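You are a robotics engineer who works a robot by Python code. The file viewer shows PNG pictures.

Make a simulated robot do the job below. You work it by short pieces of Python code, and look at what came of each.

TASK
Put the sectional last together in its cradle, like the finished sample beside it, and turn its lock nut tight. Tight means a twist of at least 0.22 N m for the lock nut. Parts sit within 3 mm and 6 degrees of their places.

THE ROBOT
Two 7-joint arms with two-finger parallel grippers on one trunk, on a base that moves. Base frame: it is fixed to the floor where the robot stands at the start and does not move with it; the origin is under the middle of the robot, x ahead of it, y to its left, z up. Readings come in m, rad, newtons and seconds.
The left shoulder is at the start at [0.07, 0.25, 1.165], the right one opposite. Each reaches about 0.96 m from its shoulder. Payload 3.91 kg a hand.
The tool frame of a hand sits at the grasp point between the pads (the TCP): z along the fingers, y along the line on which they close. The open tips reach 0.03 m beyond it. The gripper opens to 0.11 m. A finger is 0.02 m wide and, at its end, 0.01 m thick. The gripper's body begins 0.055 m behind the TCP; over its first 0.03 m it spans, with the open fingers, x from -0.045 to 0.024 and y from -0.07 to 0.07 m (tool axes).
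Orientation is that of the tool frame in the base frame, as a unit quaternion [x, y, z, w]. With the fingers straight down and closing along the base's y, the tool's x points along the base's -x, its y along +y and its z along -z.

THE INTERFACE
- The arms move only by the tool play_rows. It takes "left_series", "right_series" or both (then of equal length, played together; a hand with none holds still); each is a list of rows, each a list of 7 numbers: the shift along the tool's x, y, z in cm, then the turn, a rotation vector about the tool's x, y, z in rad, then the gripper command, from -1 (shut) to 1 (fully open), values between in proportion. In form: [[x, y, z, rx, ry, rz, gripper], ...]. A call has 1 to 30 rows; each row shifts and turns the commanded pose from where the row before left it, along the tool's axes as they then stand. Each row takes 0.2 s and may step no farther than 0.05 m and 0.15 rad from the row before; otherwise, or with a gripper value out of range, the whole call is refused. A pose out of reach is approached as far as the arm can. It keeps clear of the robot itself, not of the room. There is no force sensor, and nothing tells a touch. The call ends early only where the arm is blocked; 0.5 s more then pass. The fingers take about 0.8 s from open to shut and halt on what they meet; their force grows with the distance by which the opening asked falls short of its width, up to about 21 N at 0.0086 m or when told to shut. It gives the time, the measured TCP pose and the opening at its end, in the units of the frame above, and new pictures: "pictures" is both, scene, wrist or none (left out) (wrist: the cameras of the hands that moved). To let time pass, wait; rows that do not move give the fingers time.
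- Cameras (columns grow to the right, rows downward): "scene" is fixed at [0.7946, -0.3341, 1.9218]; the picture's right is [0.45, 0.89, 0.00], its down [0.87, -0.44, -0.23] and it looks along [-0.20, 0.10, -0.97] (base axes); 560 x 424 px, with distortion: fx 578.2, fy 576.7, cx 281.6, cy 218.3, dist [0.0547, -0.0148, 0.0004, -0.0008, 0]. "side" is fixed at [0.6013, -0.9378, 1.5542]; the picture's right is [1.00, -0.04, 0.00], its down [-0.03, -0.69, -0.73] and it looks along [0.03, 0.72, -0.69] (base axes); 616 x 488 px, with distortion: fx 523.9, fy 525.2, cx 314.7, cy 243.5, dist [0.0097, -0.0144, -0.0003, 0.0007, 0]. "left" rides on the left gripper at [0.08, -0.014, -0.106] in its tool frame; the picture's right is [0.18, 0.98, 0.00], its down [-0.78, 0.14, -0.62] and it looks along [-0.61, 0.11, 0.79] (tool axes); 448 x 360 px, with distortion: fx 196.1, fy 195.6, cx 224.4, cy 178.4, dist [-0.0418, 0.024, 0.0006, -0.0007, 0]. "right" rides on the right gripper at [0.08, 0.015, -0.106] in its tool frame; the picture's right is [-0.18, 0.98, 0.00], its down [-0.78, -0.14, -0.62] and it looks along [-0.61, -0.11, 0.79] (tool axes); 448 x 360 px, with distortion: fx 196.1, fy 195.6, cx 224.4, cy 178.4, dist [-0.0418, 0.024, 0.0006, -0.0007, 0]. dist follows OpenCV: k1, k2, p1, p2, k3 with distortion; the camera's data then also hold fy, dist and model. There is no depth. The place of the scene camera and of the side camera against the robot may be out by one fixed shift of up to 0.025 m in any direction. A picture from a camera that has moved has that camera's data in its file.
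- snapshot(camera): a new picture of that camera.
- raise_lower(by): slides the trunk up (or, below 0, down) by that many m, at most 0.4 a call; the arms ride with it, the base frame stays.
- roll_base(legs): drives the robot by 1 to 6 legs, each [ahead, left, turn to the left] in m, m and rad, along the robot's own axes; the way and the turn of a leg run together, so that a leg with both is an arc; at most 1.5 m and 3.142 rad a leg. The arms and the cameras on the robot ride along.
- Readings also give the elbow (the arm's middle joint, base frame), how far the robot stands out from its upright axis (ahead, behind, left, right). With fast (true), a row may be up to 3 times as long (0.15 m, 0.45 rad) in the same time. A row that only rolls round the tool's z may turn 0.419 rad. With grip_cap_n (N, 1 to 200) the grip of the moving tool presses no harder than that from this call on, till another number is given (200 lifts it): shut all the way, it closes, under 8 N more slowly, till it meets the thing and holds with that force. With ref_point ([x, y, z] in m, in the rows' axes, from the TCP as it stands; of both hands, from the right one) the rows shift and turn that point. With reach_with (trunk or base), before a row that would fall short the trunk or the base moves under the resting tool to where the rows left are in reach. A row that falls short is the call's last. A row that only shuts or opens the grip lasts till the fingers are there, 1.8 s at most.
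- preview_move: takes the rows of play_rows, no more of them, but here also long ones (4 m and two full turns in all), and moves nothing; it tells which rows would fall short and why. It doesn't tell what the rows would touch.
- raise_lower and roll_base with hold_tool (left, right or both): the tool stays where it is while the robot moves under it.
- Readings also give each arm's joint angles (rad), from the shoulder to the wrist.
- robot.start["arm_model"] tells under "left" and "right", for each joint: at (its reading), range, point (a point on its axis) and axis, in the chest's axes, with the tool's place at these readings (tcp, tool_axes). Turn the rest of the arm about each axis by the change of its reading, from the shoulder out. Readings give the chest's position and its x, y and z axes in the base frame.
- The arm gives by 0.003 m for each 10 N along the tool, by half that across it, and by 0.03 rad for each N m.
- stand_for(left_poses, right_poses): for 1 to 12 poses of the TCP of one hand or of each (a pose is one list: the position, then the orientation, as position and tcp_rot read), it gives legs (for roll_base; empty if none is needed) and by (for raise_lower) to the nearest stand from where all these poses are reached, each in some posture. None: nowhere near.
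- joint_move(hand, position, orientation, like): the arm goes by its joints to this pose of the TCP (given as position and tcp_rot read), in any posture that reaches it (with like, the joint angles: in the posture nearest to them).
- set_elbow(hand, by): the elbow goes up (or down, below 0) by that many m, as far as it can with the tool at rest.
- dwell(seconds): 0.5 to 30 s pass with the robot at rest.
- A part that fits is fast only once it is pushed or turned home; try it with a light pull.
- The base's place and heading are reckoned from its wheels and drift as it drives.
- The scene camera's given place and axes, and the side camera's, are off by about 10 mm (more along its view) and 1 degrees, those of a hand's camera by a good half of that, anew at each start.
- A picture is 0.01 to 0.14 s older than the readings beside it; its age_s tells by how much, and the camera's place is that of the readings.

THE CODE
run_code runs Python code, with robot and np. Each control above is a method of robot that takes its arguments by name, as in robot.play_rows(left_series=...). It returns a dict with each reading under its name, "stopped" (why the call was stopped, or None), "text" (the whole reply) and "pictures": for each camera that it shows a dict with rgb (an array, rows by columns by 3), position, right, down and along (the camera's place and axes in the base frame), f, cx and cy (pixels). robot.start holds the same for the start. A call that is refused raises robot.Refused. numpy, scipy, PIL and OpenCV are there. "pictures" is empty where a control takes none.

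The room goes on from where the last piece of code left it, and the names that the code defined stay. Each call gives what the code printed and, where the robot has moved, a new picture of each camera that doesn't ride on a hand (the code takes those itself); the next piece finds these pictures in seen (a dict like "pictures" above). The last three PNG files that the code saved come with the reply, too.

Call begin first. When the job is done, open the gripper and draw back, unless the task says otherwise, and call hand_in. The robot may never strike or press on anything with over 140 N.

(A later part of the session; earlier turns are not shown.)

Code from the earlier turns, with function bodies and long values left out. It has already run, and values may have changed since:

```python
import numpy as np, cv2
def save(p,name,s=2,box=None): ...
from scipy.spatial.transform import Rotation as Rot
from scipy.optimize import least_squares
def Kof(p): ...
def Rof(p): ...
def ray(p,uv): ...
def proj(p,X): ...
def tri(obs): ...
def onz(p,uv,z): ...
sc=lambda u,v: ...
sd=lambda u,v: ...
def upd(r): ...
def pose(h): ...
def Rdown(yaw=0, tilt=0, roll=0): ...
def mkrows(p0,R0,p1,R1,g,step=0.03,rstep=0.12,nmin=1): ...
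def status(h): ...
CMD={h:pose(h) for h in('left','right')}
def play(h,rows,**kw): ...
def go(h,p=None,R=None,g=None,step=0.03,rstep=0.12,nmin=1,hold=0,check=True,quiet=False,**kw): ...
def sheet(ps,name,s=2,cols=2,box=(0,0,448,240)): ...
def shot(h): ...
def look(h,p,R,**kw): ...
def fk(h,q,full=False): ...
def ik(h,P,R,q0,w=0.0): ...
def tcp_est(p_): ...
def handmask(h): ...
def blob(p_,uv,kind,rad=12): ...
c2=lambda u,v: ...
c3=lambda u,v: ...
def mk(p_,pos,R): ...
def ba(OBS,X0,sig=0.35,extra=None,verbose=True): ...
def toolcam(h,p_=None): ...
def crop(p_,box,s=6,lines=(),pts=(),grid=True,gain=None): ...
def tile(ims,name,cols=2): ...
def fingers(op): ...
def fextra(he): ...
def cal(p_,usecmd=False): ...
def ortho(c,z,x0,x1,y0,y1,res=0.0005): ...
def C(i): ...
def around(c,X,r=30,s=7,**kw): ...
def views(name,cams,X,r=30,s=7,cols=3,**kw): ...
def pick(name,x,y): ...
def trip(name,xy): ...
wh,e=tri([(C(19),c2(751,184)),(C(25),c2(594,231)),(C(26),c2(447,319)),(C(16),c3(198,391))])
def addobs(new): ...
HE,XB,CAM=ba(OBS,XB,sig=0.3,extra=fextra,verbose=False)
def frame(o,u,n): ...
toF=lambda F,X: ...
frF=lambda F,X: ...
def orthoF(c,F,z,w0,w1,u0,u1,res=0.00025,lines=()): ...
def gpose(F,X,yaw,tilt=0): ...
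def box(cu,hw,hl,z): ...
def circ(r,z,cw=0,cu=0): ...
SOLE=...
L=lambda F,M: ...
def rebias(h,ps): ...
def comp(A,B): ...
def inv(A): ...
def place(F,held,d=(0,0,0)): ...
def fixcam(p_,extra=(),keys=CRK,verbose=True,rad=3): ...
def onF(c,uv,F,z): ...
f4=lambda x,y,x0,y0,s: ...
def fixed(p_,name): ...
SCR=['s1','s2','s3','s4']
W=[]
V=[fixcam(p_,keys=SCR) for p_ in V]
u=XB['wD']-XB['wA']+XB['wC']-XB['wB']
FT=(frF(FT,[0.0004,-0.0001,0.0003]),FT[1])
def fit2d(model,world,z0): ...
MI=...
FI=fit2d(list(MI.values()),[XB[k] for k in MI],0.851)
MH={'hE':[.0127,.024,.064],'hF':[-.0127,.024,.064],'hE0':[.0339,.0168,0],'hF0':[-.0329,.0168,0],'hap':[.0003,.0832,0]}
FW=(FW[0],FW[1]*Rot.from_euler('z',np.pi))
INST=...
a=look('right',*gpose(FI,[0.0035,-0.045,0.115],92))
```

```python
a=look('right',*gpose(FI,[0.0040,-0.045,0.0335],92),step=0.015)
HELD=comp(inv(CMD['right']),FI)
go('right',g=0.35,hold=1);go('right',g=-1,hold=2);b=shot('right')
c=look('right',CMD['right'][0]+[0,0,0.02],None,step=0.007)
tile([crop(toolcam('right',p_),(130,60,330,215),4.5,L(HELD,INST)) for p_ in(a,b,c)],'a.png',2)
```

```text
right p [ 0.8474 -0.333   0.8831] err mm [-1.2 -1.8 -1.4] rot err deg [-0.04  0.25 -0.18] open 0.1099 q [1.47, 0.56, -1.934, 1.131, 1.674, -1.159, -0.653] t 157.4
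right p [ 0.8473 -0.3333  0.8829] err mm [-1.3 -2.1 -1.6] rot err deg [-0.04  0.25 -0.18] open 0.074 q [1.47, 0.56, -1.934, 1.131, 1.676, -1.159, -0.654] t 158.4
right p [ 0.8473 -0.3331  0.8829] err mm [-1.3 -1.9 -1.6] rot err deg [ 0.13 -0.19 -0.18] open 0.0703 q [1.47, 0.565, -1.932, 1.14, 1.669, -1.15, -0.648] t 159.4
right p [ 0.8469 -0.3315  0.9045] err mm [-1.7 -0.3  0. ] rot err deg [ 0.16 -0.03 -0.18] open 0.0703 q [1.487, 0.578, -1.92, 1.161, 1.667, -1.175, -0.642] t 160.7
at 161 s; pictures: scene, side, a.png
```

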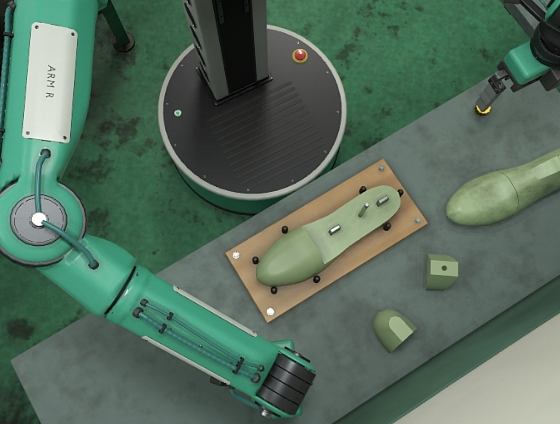

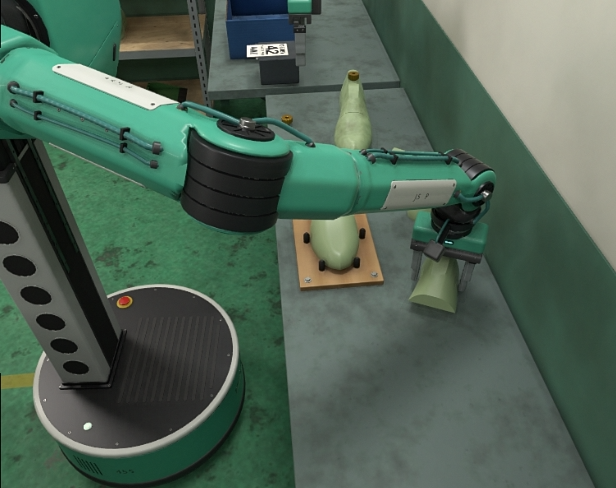

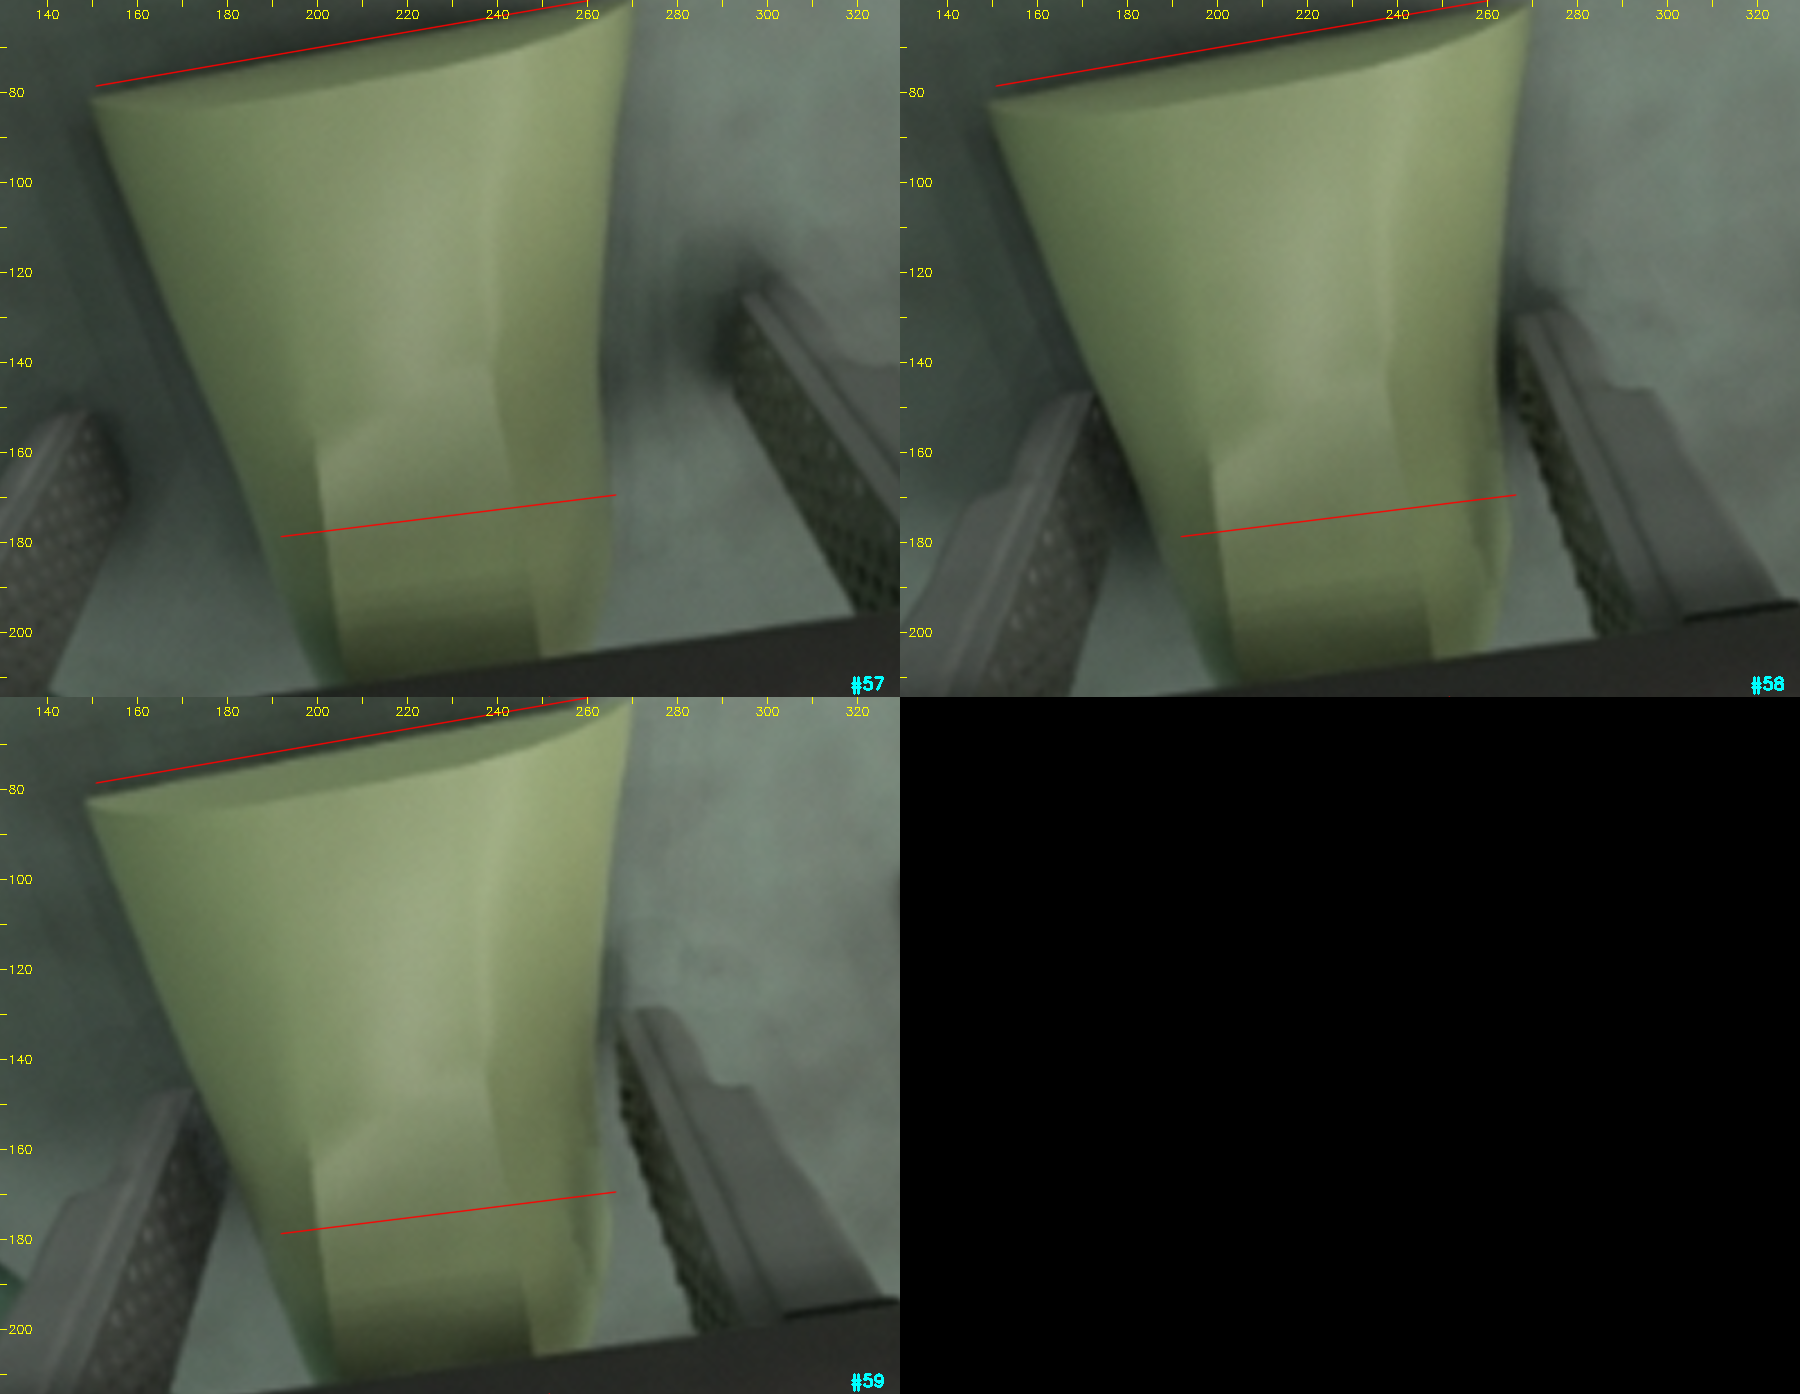

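```python
go('right',CMD['right'][0]+[-0.01,0,0.13],None,step=0.02)
go('right',[0.58,-0.20,1.20],Rdown(90),step=0.025)
go('left',[0.57,0.14,1.12],Rdown(-80,0))
go('left',[0.57,0.04,1.13],Rdown(-90,-100))
a=look('right',[0.57,-0.06,1.225],Rdown(90),step=0.02);b=shot('left')
Fn=comp(CMD['right'],HELD)
tile([crop(cal(b),(120,70,330,215),7,L(Fn,INST[:2]+[SOLE[1]]),gain=1)],'a.png',1)
```

```text
right p [ 0.8382 -0.3319  1.035 ] err mm [-0.4 -0.7  0.5] rot err deg [ 0.16 -0.03 -0.18] open 0.0703 q [1.7, 0.656, -1.885, 1.314, 1.733, -1.363, -0.592] t 162.7
right p [ 0.5784 -0.2     1.1998] err mm [-1.6  0.  -0.2] rot err deg [ 0.08  0.24 -0.16] open 0.0703 q [2.011, 0.752, -1.703, 2.135, 1.934, -1.545, -0.209] t 166.0
left p [0.5695 0.1395 1.1204] err mm [-0.5 -0.5  0.4] rot err deg [ 0.07  0.09 -0.18] open 0.11 q [1.457, 0.866, -1.292, 2.239, 1.632, -1.766, -0.031] t 168.9
left p [0.5694 0.0416 1.1299] err mm [-0.6  1.6 -0.1] rot err deg [0.19 0.06 0.05] open 0.11 q [0.407, 0.867, -0.653, 2.154, 2.513, -0.681, -1.41] t 172.4
right p [ 0.5711 -0.0606  1.226 ] err mm [ 1.1 -0.6  1. ] rot err deg [ 0.    0.16 -0.16] open 0.0703 q [2.035, 0.382, -1.648, 1.962, 2.007, -1.501, -0.019] t 174.6
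at 175 s; pictures: scene, side, a.png
```

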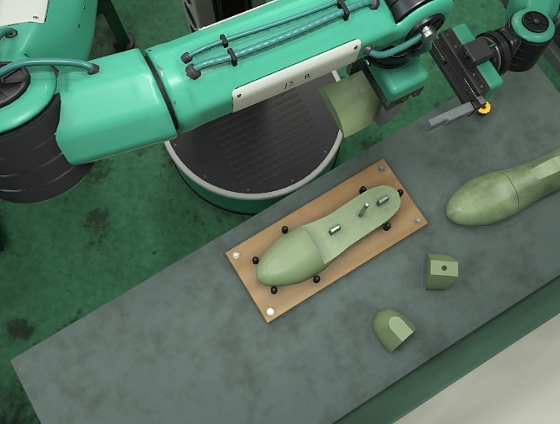

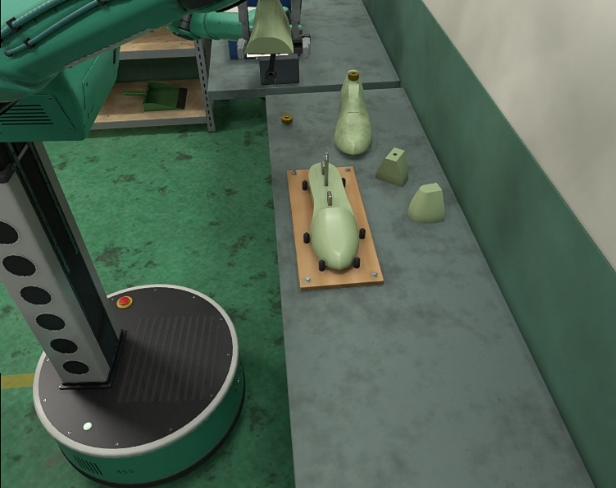

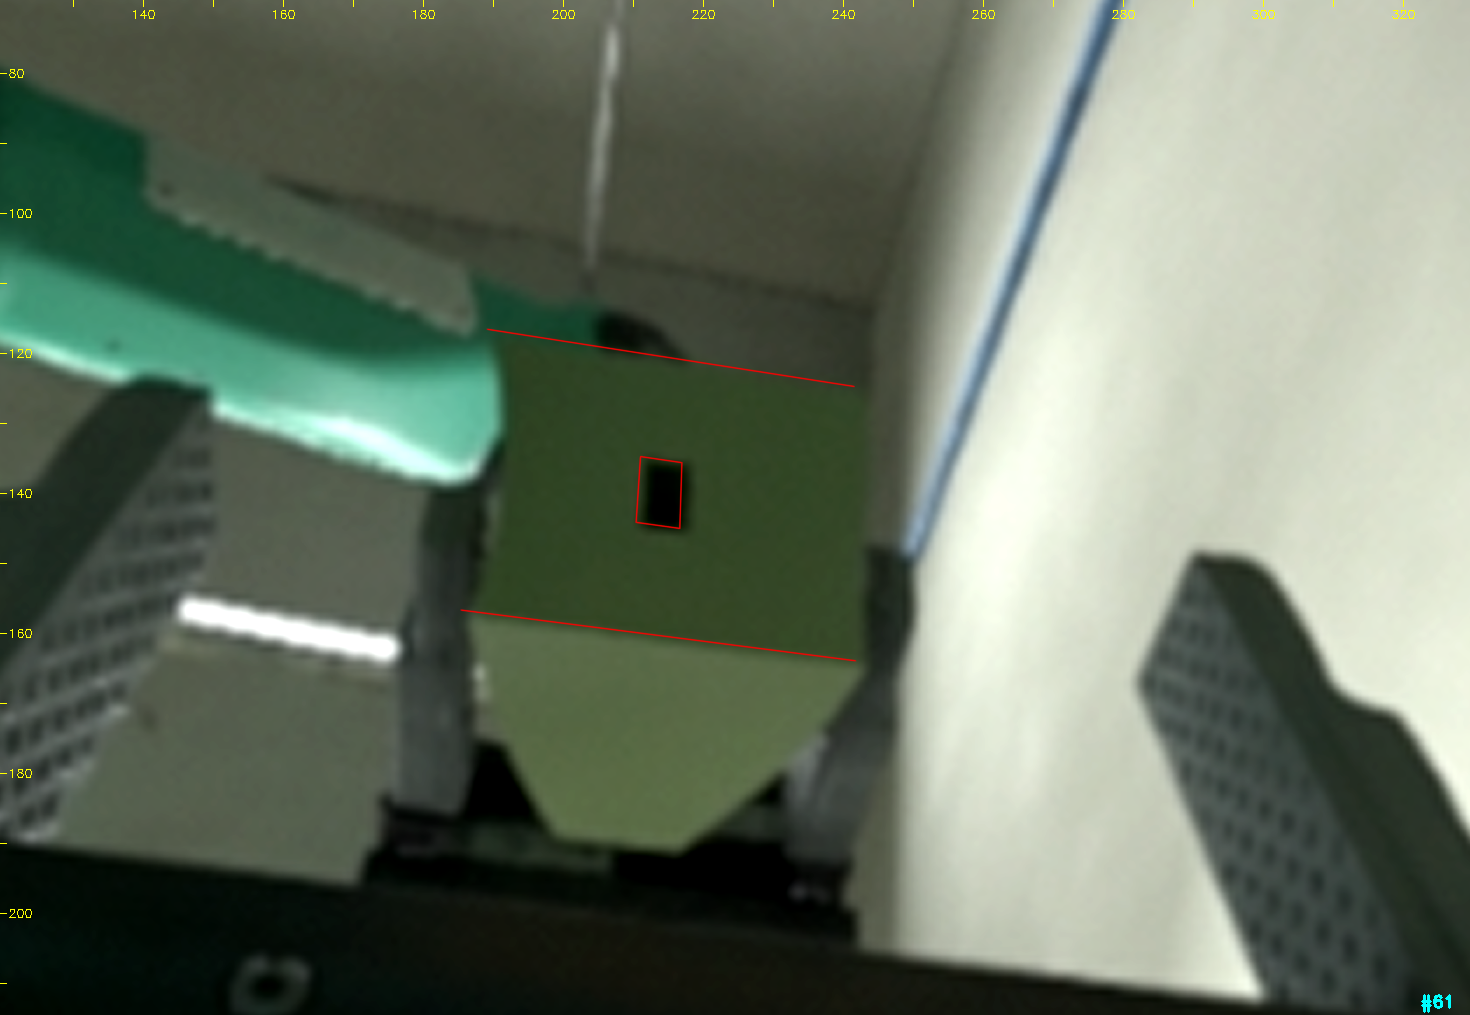

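```python
ta=toolcam('right',a)
tile([crop(ta,(135,45,295,215),8,L(HELD,INST),gain=1)],'a.png',1)
```

```text
at 175 s; pictures: a.png
```

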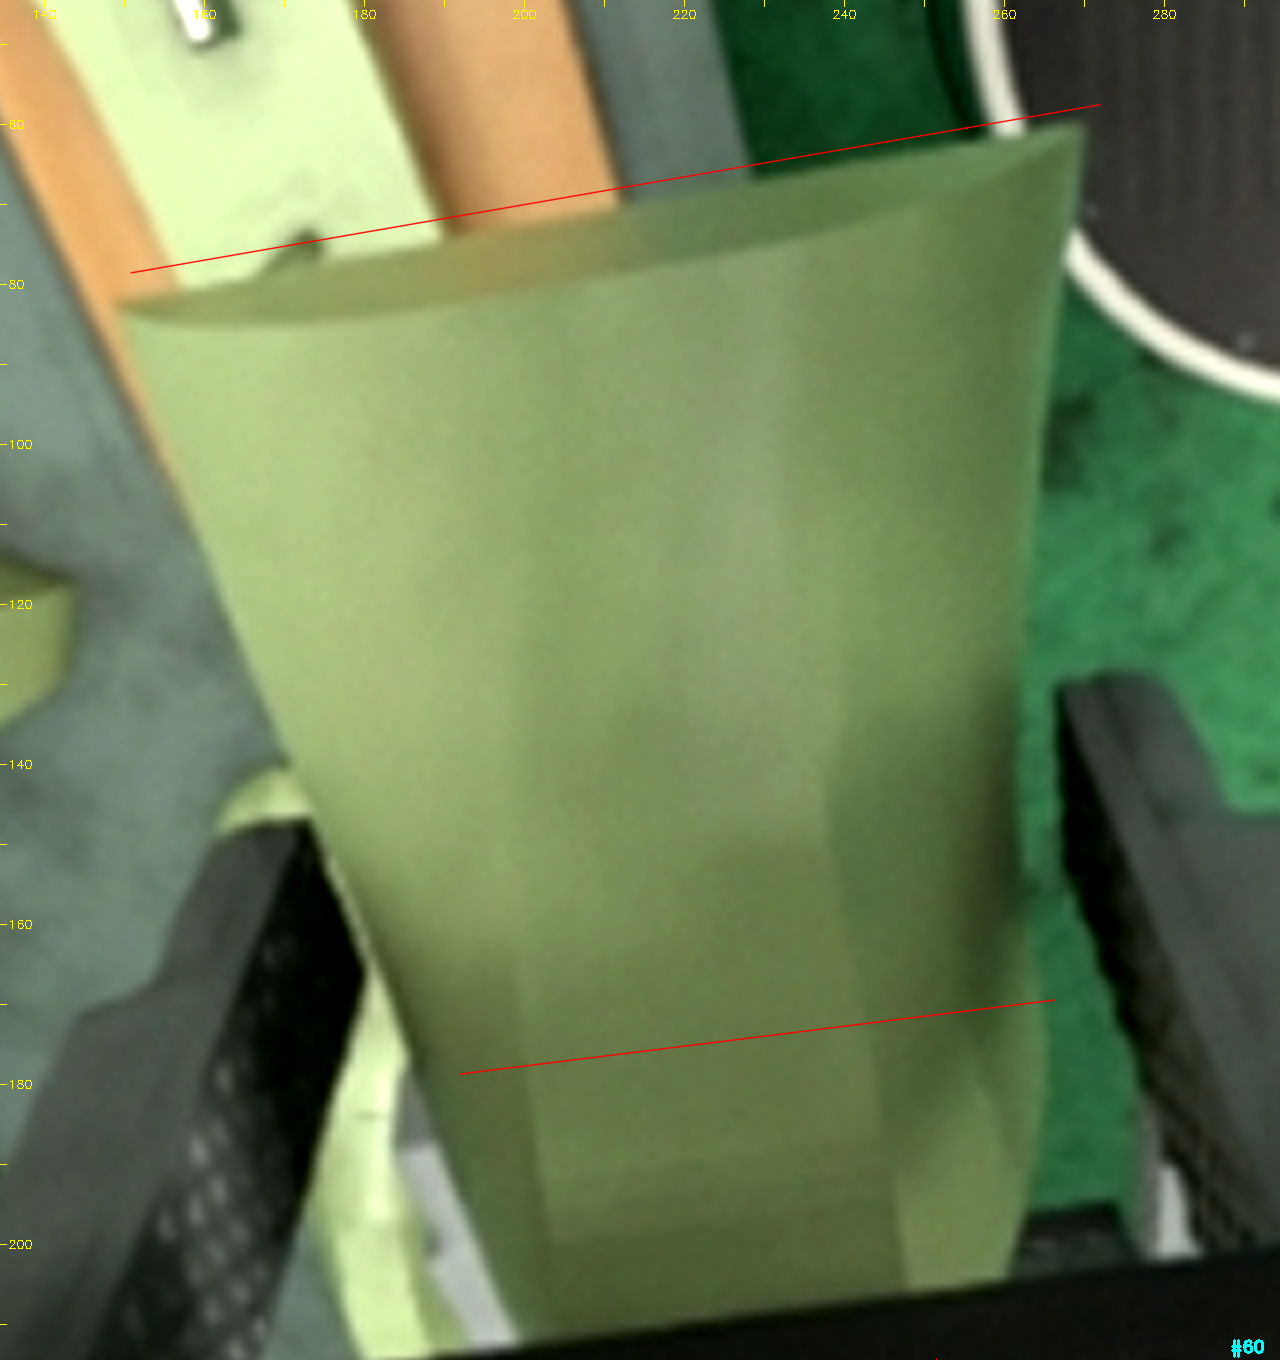

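```python
def fitheld(held,cam,model,uv,free=(0,1,5),prior=0.01):
    model=np.array(model);ctr=model.mean(0);free=list(free)
    def Fx(x):
        d=np.zeros(6);d[free]=x;R=Rot.from_rotvec(d[3:]);return comp(held,(d[:3]+ctr-R.apply(ctr),R))
    s=least_squares(lambda x:np.r_[((proj(cam,frF(Fx(x),model))-uv)/0.3).ravel(),x/prior/np.array([1,1,1,5,5,5])[free]],np.zeros(len(free)),x_scale=.001)
    print('fit',s.x*1000,'res px',np.round(s.fun[:-len(free)]*.3,2));return Fx(s.x)
HELD=(HELD[0]+[0,0,-0.0008],HELD[1])
HELD=fitheld(HELD,ta,[MI['iIf'],MI['iIn']],[f4(114,302,135,45,8),f4(1085,123,135,45,8)])
print(HELD[0],(Rdown(90)*HELD[1]).as_euler('ZXY',degrees=True))
go('right',[0.60,-0.20,1.20],None,step=0.025)
go('left',[0.57,0.14,1.12],Rdown(-80,0))
go('right',*place(FT,HELD,[0,0,0.11]),step=0.025)
a=look('right',*place(FT,HELD,[0,0.0003,0.028]),step=0.012)
b=look('left',[0.655,0.03,1.02],Rdown(-86,-5))
Fh=(frF(FT,[0,0.0003,0.028]),FT[1]);ca=fixcam(a,keys=SCR+['p3','p4']);cb=fixcam(b,keys=SCR+['p5','p6'])
tile([crop(ca,(110,20,330,215),4.3,L(FT,SOLE[6:7])+[(l,(0,0,255)) for l in L(Fh,INST)]),crop(cb,(140,60,310,215),5.4,L(FT,SOLE)+[(l,(0,0,255)) for l in L(Fh,INST)])],'a.png')
```

```text
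fit [ 1.5431  1.347  10.0641] res px [ 0.41 -0.15 -0.38  0.01]
[-0.0464  0.0019  0.0327] [-1.4234  0.      0.    ]
right p [ 0.6    -0.1991  1.1984] err mm [ 0.   0.9 -1.6] rot err deg [ 0.    0.16 -0.16] open 0.0703 q [1.997, 0.735, -1.709, 2.077, 1.918, -1.552, -0.25] t 176.4
left p [0.5707 0.1411 1.1198] err mm [ 0.7  1.1 -0.2] rot err deg [0.24 0.1  0.14] open 0.11 q [1.45, 0.864, -1.281, 2.238, 1.628, -1.777, -0.028] t 179.9
right p [ 0.6729 -0.122   1.0376] err mm [0.9 1.3 0.3] rot err deg [-0.26  0.39 -0.45] open 0.0703 q [1.721, 0.476, -1.852, 1.829, 1.649, -1.335, -0.335] t 182.0
right p [ 0.6711 -0.1228  0.9555] err mm [-0.9  0.2  0.2] rot err deg [-0.09  0.24 -0.53] open 0.0703 q [1.599, 0.447, -1.934, 1.784, 1.522, -1.225, -0.321] t 184.3
left p [0.6539 0.0309 1.0217] err mm [-1.1  0.9  1.7] rot err deg [0.04 0.42 0.04] open 0.11 q [1.293, 0.571, -1.393, 1.913, 1.379, -1.587, -0.19] t 186.2
# 62 d [-0.8 -0.3 -0.2 -0.   0.1 -0.1] {'p4': [0.1, -0.0]} true-cmd mm [-0.8  0.5 -0.2]
# 63 d [-0.6  0.6  0.   0.1  0.1 -0.3] {'s3': [0.1, 0.0], 's4': [0.1, -0.2], 'p5': [-0.4, 0.1], 'p6': [-0.0, -0.0]} true-cmd mm [-1.4  1.3  1.1]
at 186 s; pictures: scene, side, a.png
```

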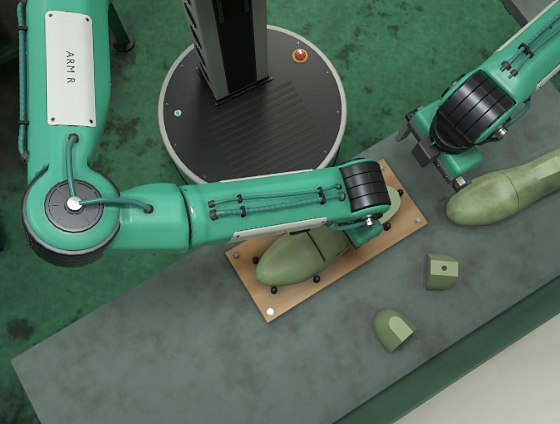

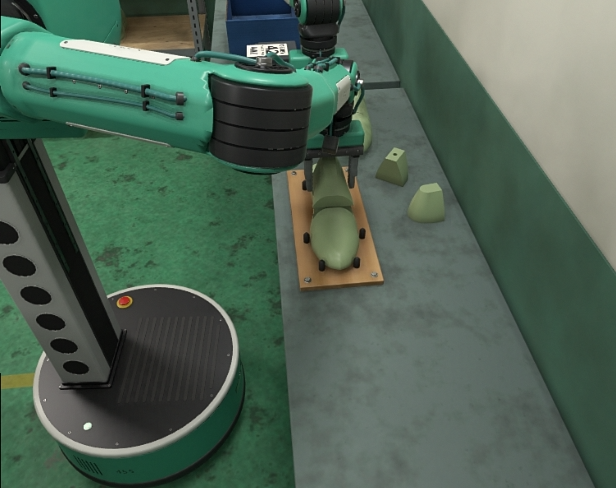

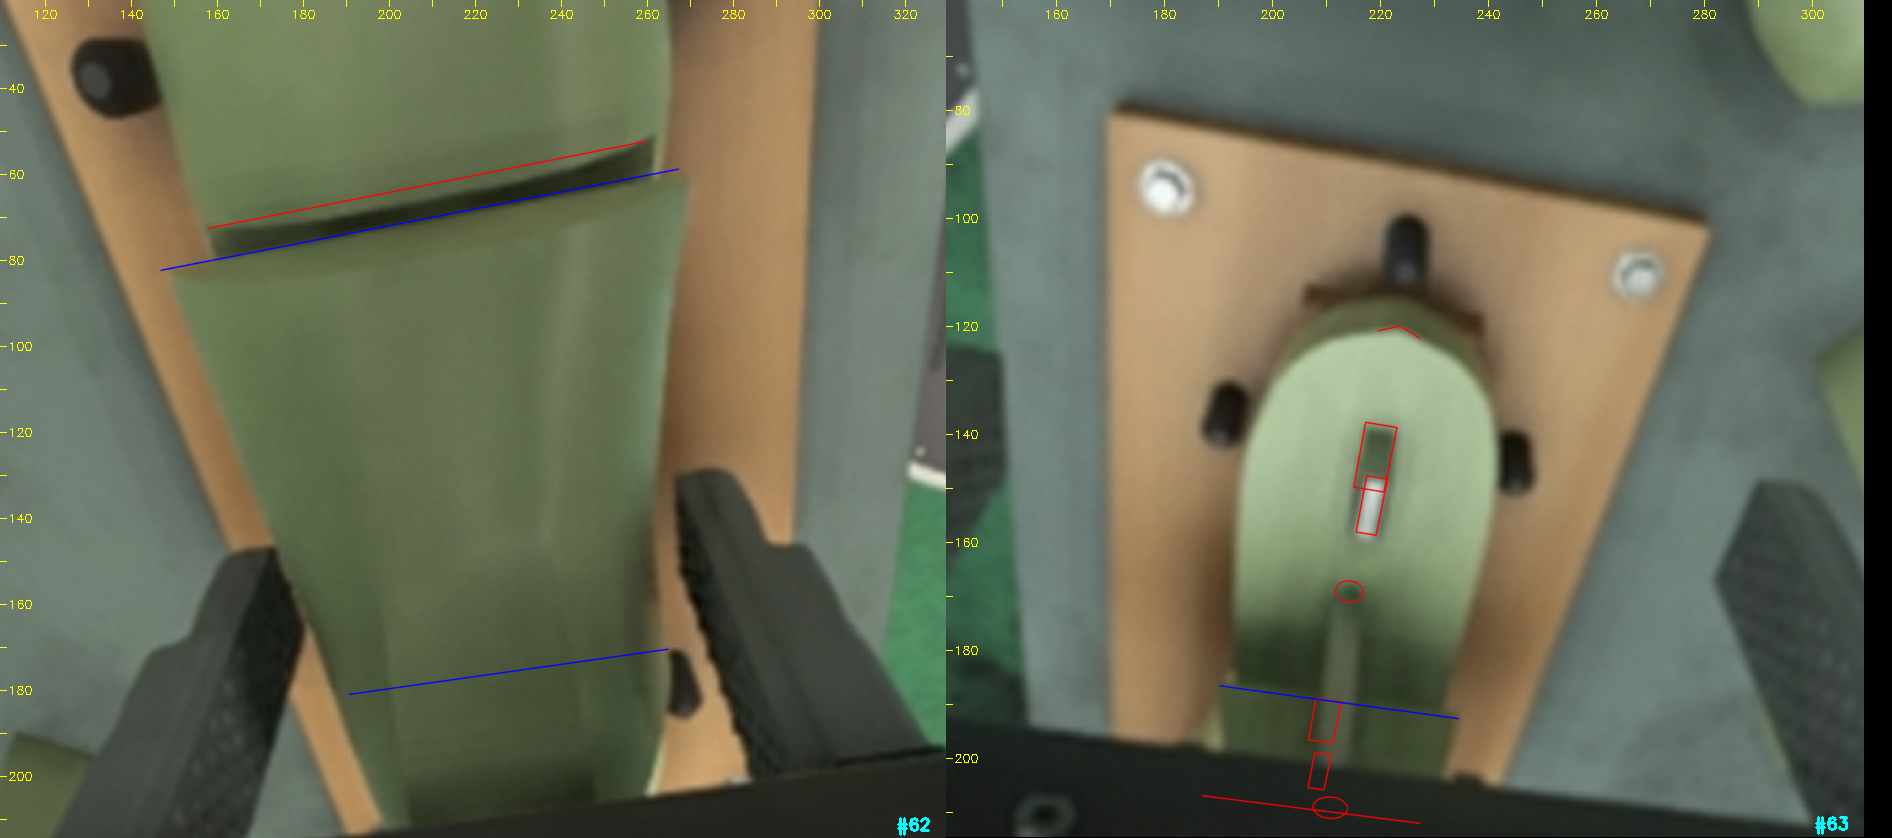

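```python
tile([crop(ca,(135,55,185,100),16,gain=1),crop(ca,(235,35,285,80),16,gain=1),crop(cb,(175,160,255,215),10,L(FT,SOLE)+[(l,(0,0,255)) for l in L(Fh,INST)],gain=1)],'a.png')
```

```text
at 186 s; pictures: a.png
```

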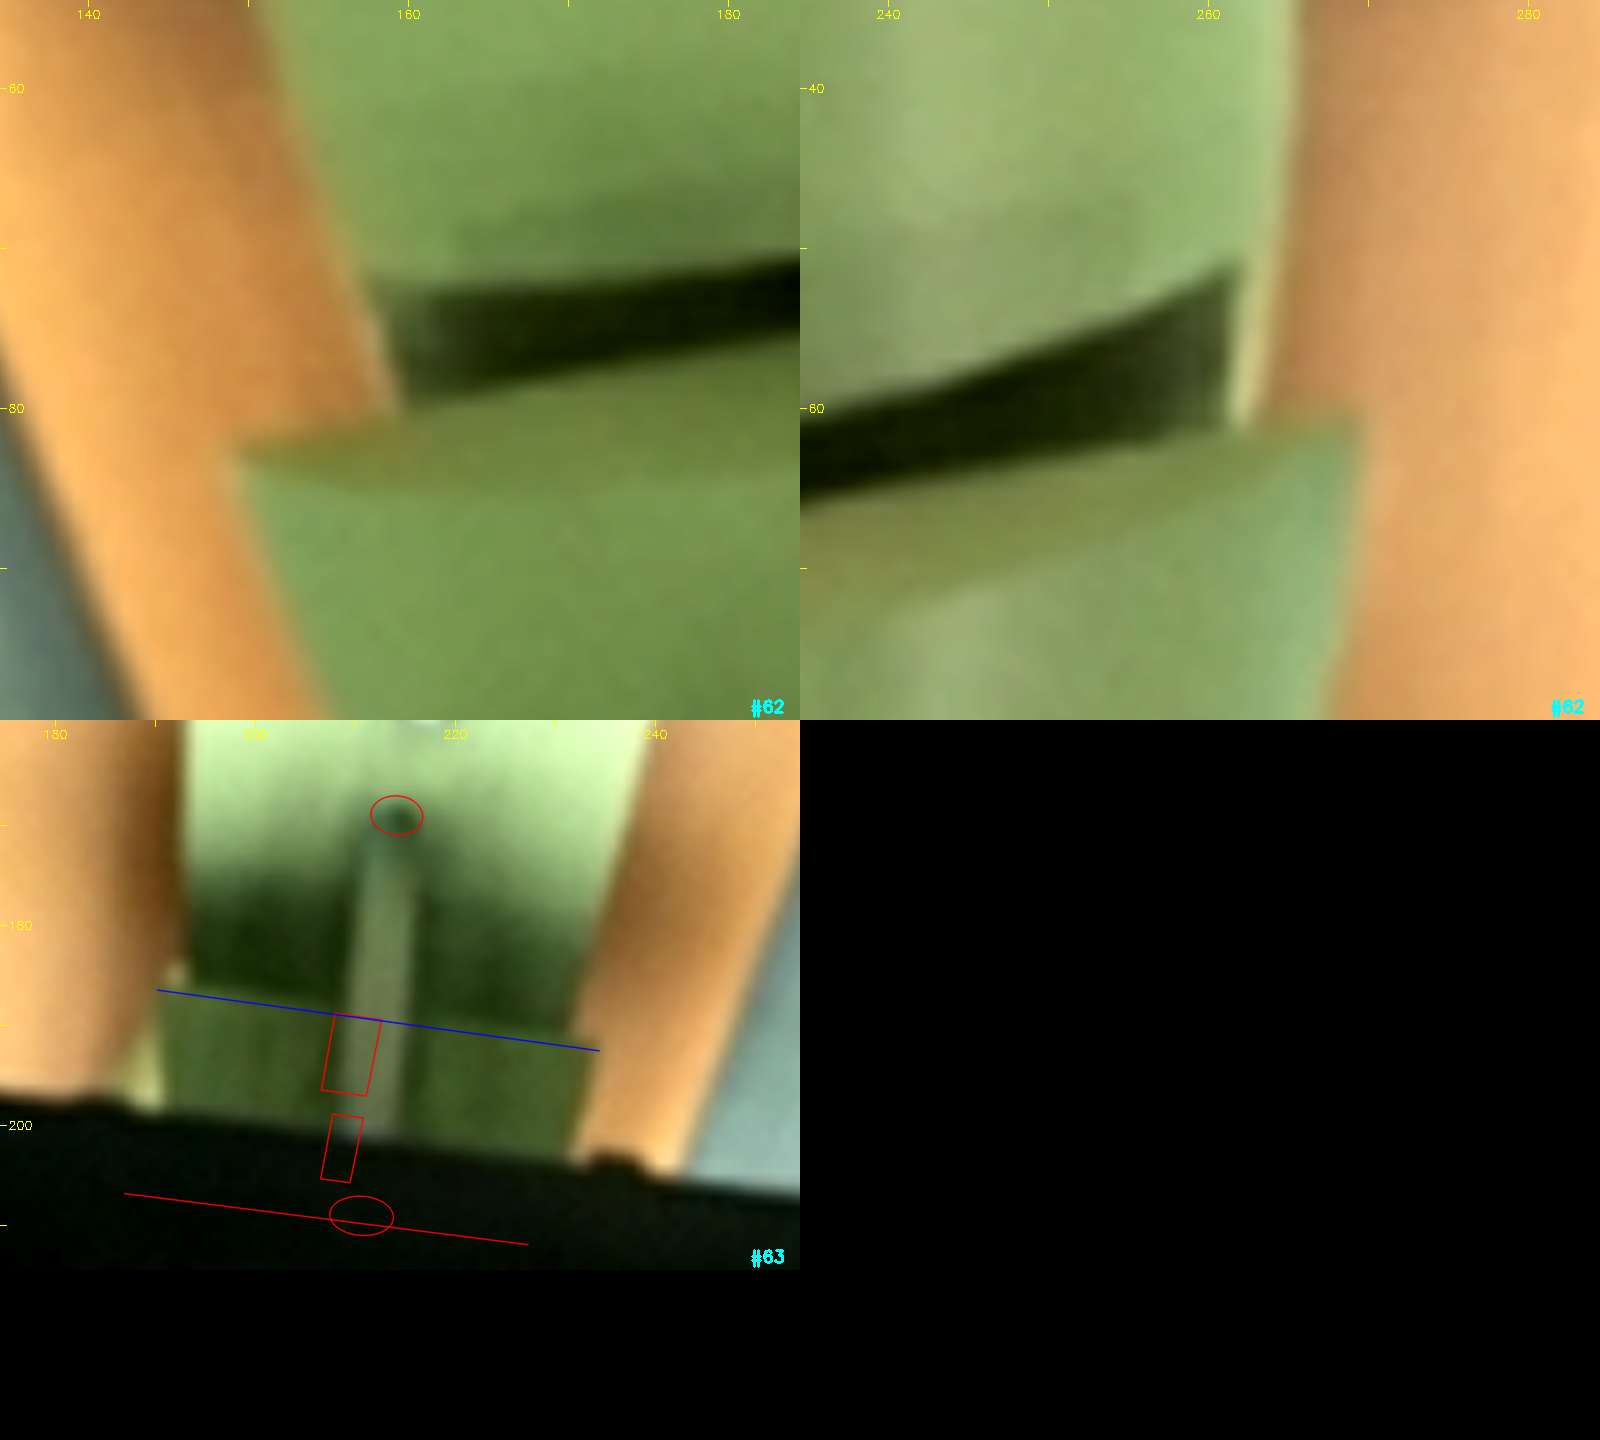

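```python
s_=np.array([onF(ca,uv,FT,0) for uv in[(157.2,71.7),(262.5,50.5)]])*1000
b_=np.array([onF(ca,uv,FT,0.0278) for uv in[(148.6,82.3),(270.0,60.0)]])*1000
print(s_,b_,'mid diff',b_.mean(0)-s_.mean(0))
print([onF(cb,f4(x,y-720,175,160,10),FT,0.028)*1000 for x,y in[(158,985),(597,1040)]])
```

```text
[[  40.5275 -103.098     0.    ]
 [ -38.9601 -103.2257    0.    ]] [[  39.4479 -101.316    27.8   ]
 [ -38.8013 -100.5639   27.8   ]] mid diff [-0.4604  2.2218 27.8   ]
[array([-31.6845, -15.4931,  28.    ]), array([ 34.2015, -14.3029,  28.    ])]
at 186 s; pictures: none, as the robot has not moved
```

```python
def corr(h,dwun,yaw=0):
    p,R=CMD[h];CMD[h]=(p+FT[1].apply(np.array(dwun)/1000),Rot.from_euler('z',yaw,degrees=True)*R)
corr('right',[-0.3,1.0,0],-0.5)
go('right',*place(FT,HELD,[0,0,0.028]),hold=1)
a=look('right',*place(FT,HELD,[0,0,0.012]),step=0.003);b=shot('left')
Fh=(frF(FT,[0,0,0.012]),FT[1]);cb=fixcam(b,keys=SCR+['p5','p6'])
tile([crop(toolcam('right',a),(130,35,290,125),6,L(HELD,INST),gain=1),crop(cb,(175,160,255,215),10,L(FT,SOLE[4:5])+[(l,(0,0,255)) for l in L(Fh,INST)],gain=1)],'a.png')
```

```text
right p [ 0.673  -0.1237  0.955 ] err mm [ 1.  -0.4 -0.3] rot err deg [-0.1   0.4  -0.05] open 0.0703 q [1.599, 0.45, -1.932, 1.784, 1.522, -1.225, -0.333] t 186.9
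right p [ 0.673  -0.1245  0.9395] err mm [ 1.  -1.2  0.2] rot err deg [-0.1   0.4  -0.05] open 0.0703 q [1.573, 0.447, -1.943, 1.77, 1.497, -1.208, -0.332] t 188.8
# 65 d [-0.5  0.6  0.1  0.1  0.1 -0.2] {'s3': [0.1, -0.0], 's4': [0.1, -0.1], 'p5': [-0.3, 0.0], 'p6': [-0.1, 0.1]} true-cmd mm [-1.2  1.3  1.1]
at 189 s; pictures: scene, side, a.png
```

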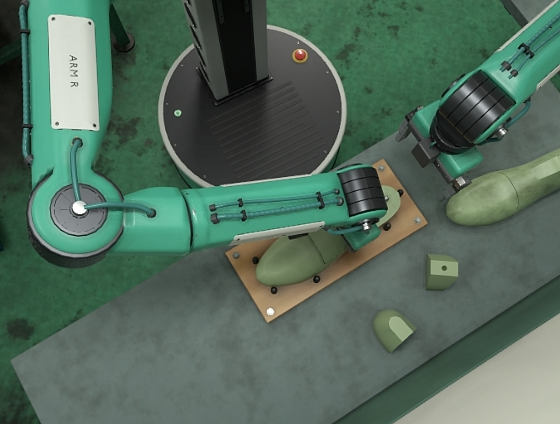

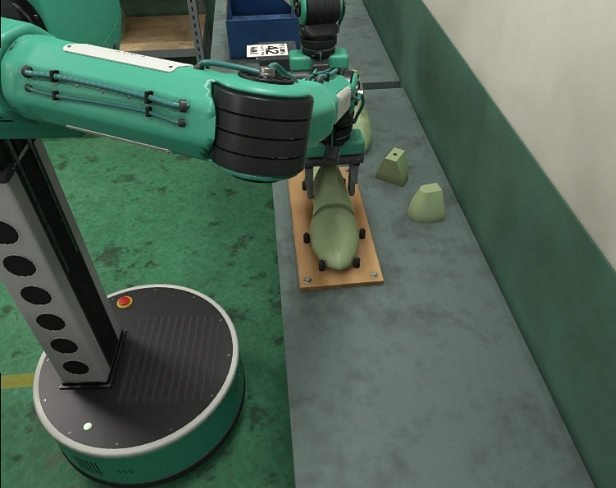

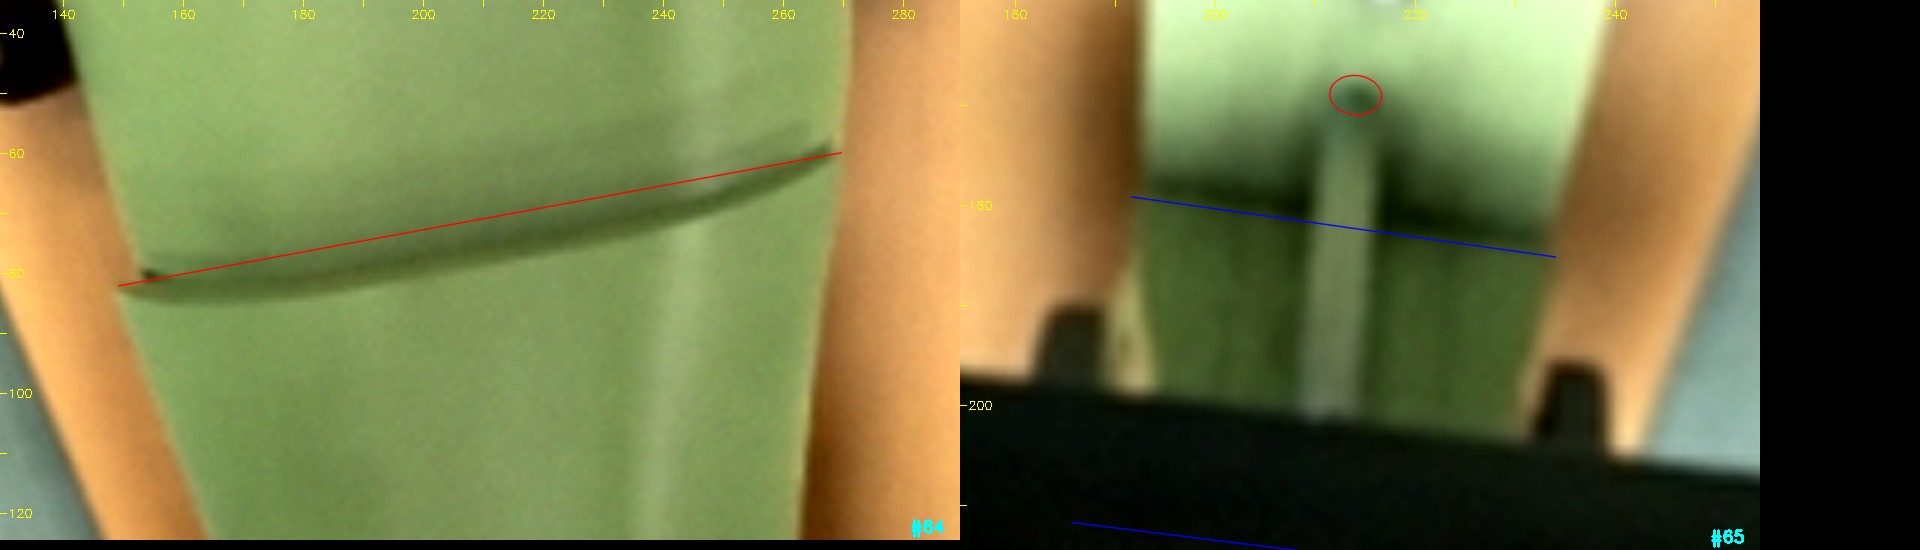

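```python
a=look('right',*place(FT,HELD,[0,0,-0.0007]),step=0.003);b=shot('left')
cb=fixcam(b,keys=SCR+['p5','p6'])
tile([crop(toolcam('right',a),(130,35,290,125),6,L(HELD,INST),gain=1),crop(cb,(175,160,255,215),10,L(FT,SOLE[4:5])+[(l,(0,0,255)) for l in L(FT,INST)],gain=1)],'a.png')
```

```text
right p [ 0.6724 -0.1241  0.9293] err mm [ 0.4 -0.8  2.7] rot err deg [-0.15 -0.17  0.19] open 0.0703 q [1.557, 0.442, -1.948, 1.761, 1.475, -1.197, -0.328] t 190.5
# 67 d [-0.7  0.5  0.   0.1  0.1 -0.4] {'s3': [0.2, -0.0], 's4': [0.1, -0.2], 'p5': [-0.3, 0.0], 'p6': [-0.5, 0.1]} true-cmd mm [-1.5  1.1  1. ]
at 191 s; pictures: scene, side, a.png
```

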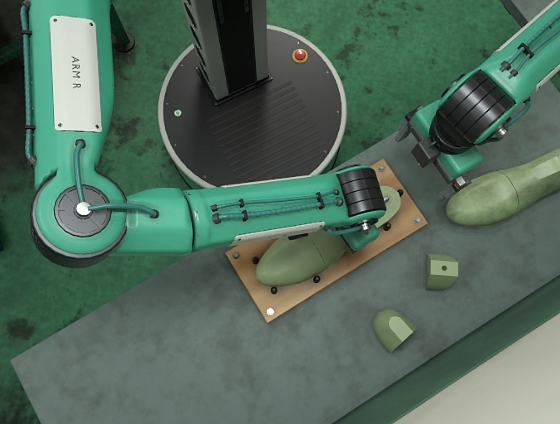

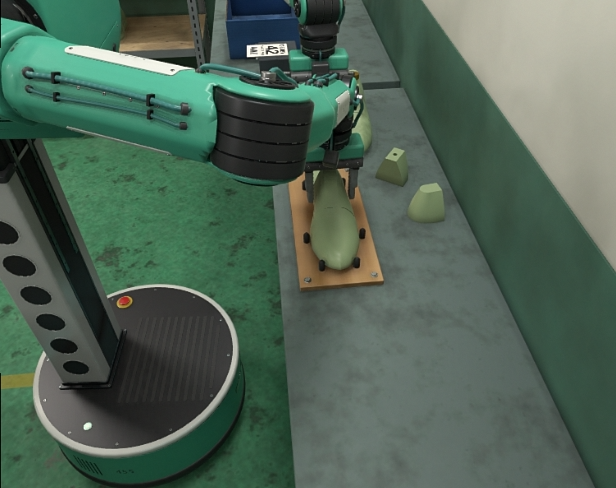

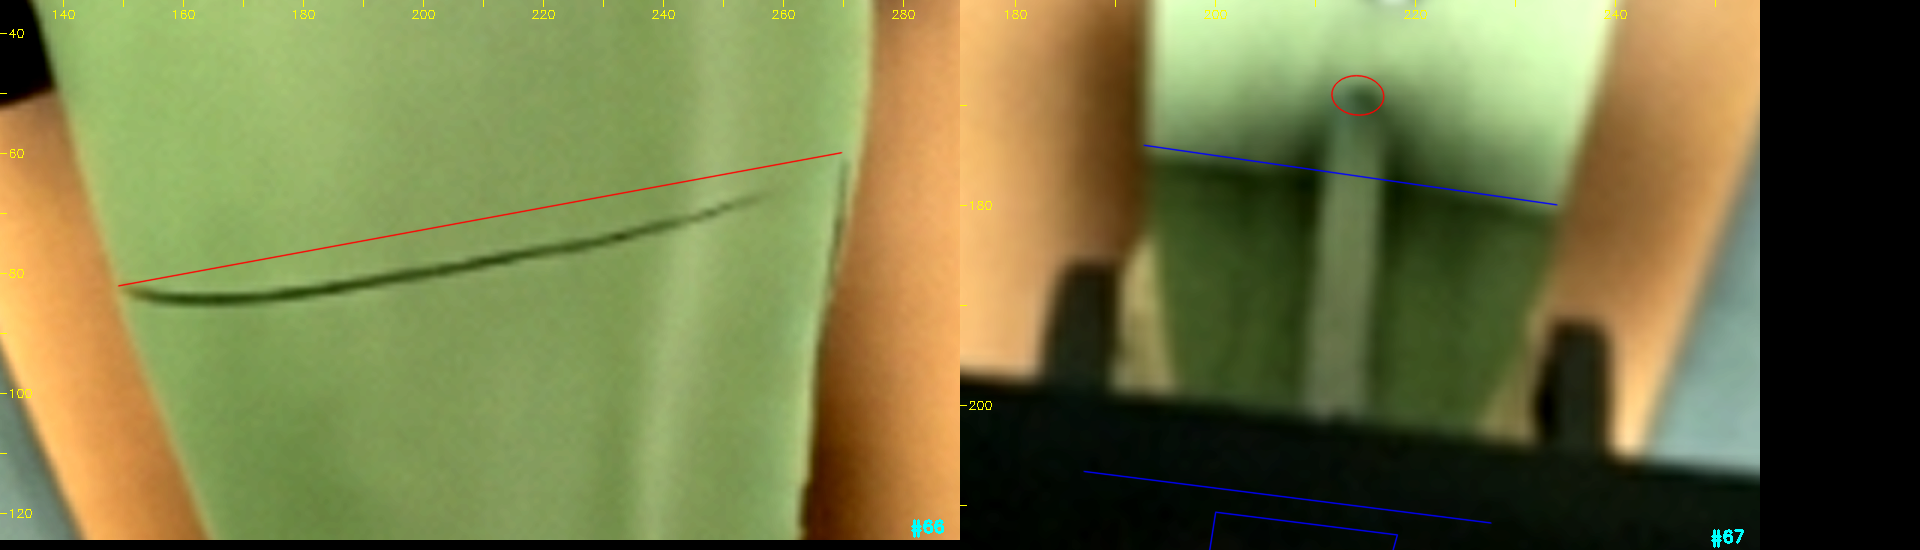

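```python
a0,b0=a,b
a=look('right',*place(FT,HELD,[0,0,-0.0032]),step=0.001);b=shot('left')
def shift(p0,p1,box):
    x0,y0,x1,y1=box;g=[cv2.cvtColor(p_['rgb'],cv2.COLOR_RGB2GRAY).astype(np.float32)[y0:y1,x0:x1] for p_ in(p0,p1)]
    W=np.eye(2,3,dtype=np.float32);cc,W=cv2.findTransformECC(g[0],g[1],W,cv2.MOTION_TRANSLATION,(3,100,1e-6),None,1);return np.round(W[:,2],2)
print('block',shift(b0,b,(190,172,235,186)),'finger',shift(b0,b,(229,186,245,198)),'tenon',shift(b0,b,(208,134,230,162)),'peg in right cam',shift(a0,a,(105,25,142,58)))
tile([crop(toolcam('right',a),(130,35,290,125),6,L(HELD,INST),gain=1),crop(fixcam(b,keys=SCR+['p5','p6']),(175,160,255,215),10,L(FT,SOLE[4:5])+[(l,(0,0,255)) for l in L(FT,INST)],gain=1)],'a.png')
```

```text
right p [ 0.6724 -0.1241  0.9293] err mm [ 0.4 -0.8  5.2] rot err deg [-0.15 -0.17  0.19] open 0.0703 q [1.555, 0.44, -1.948, 1.761, 1.475, -1.199, -0.328] t 191.8
block [ 0.01 -0.05] finger [ 0.01 -0.09] tenon [ 0.04 -0.06] peg in right cam [0.04 0.04]
# 69 d [-0.6  0.4 -0.1  0.1  0.1 -0.2] {'s3': [0.2, -0.1], 's4': [0.2, -0.1], 'p5': [-0.3, 0.1], 'p6': [-0.5, 0.0]} true-cmd mm [-1.6  1.   1.1]
at 192 s; pictures: scene, side, a.png
```

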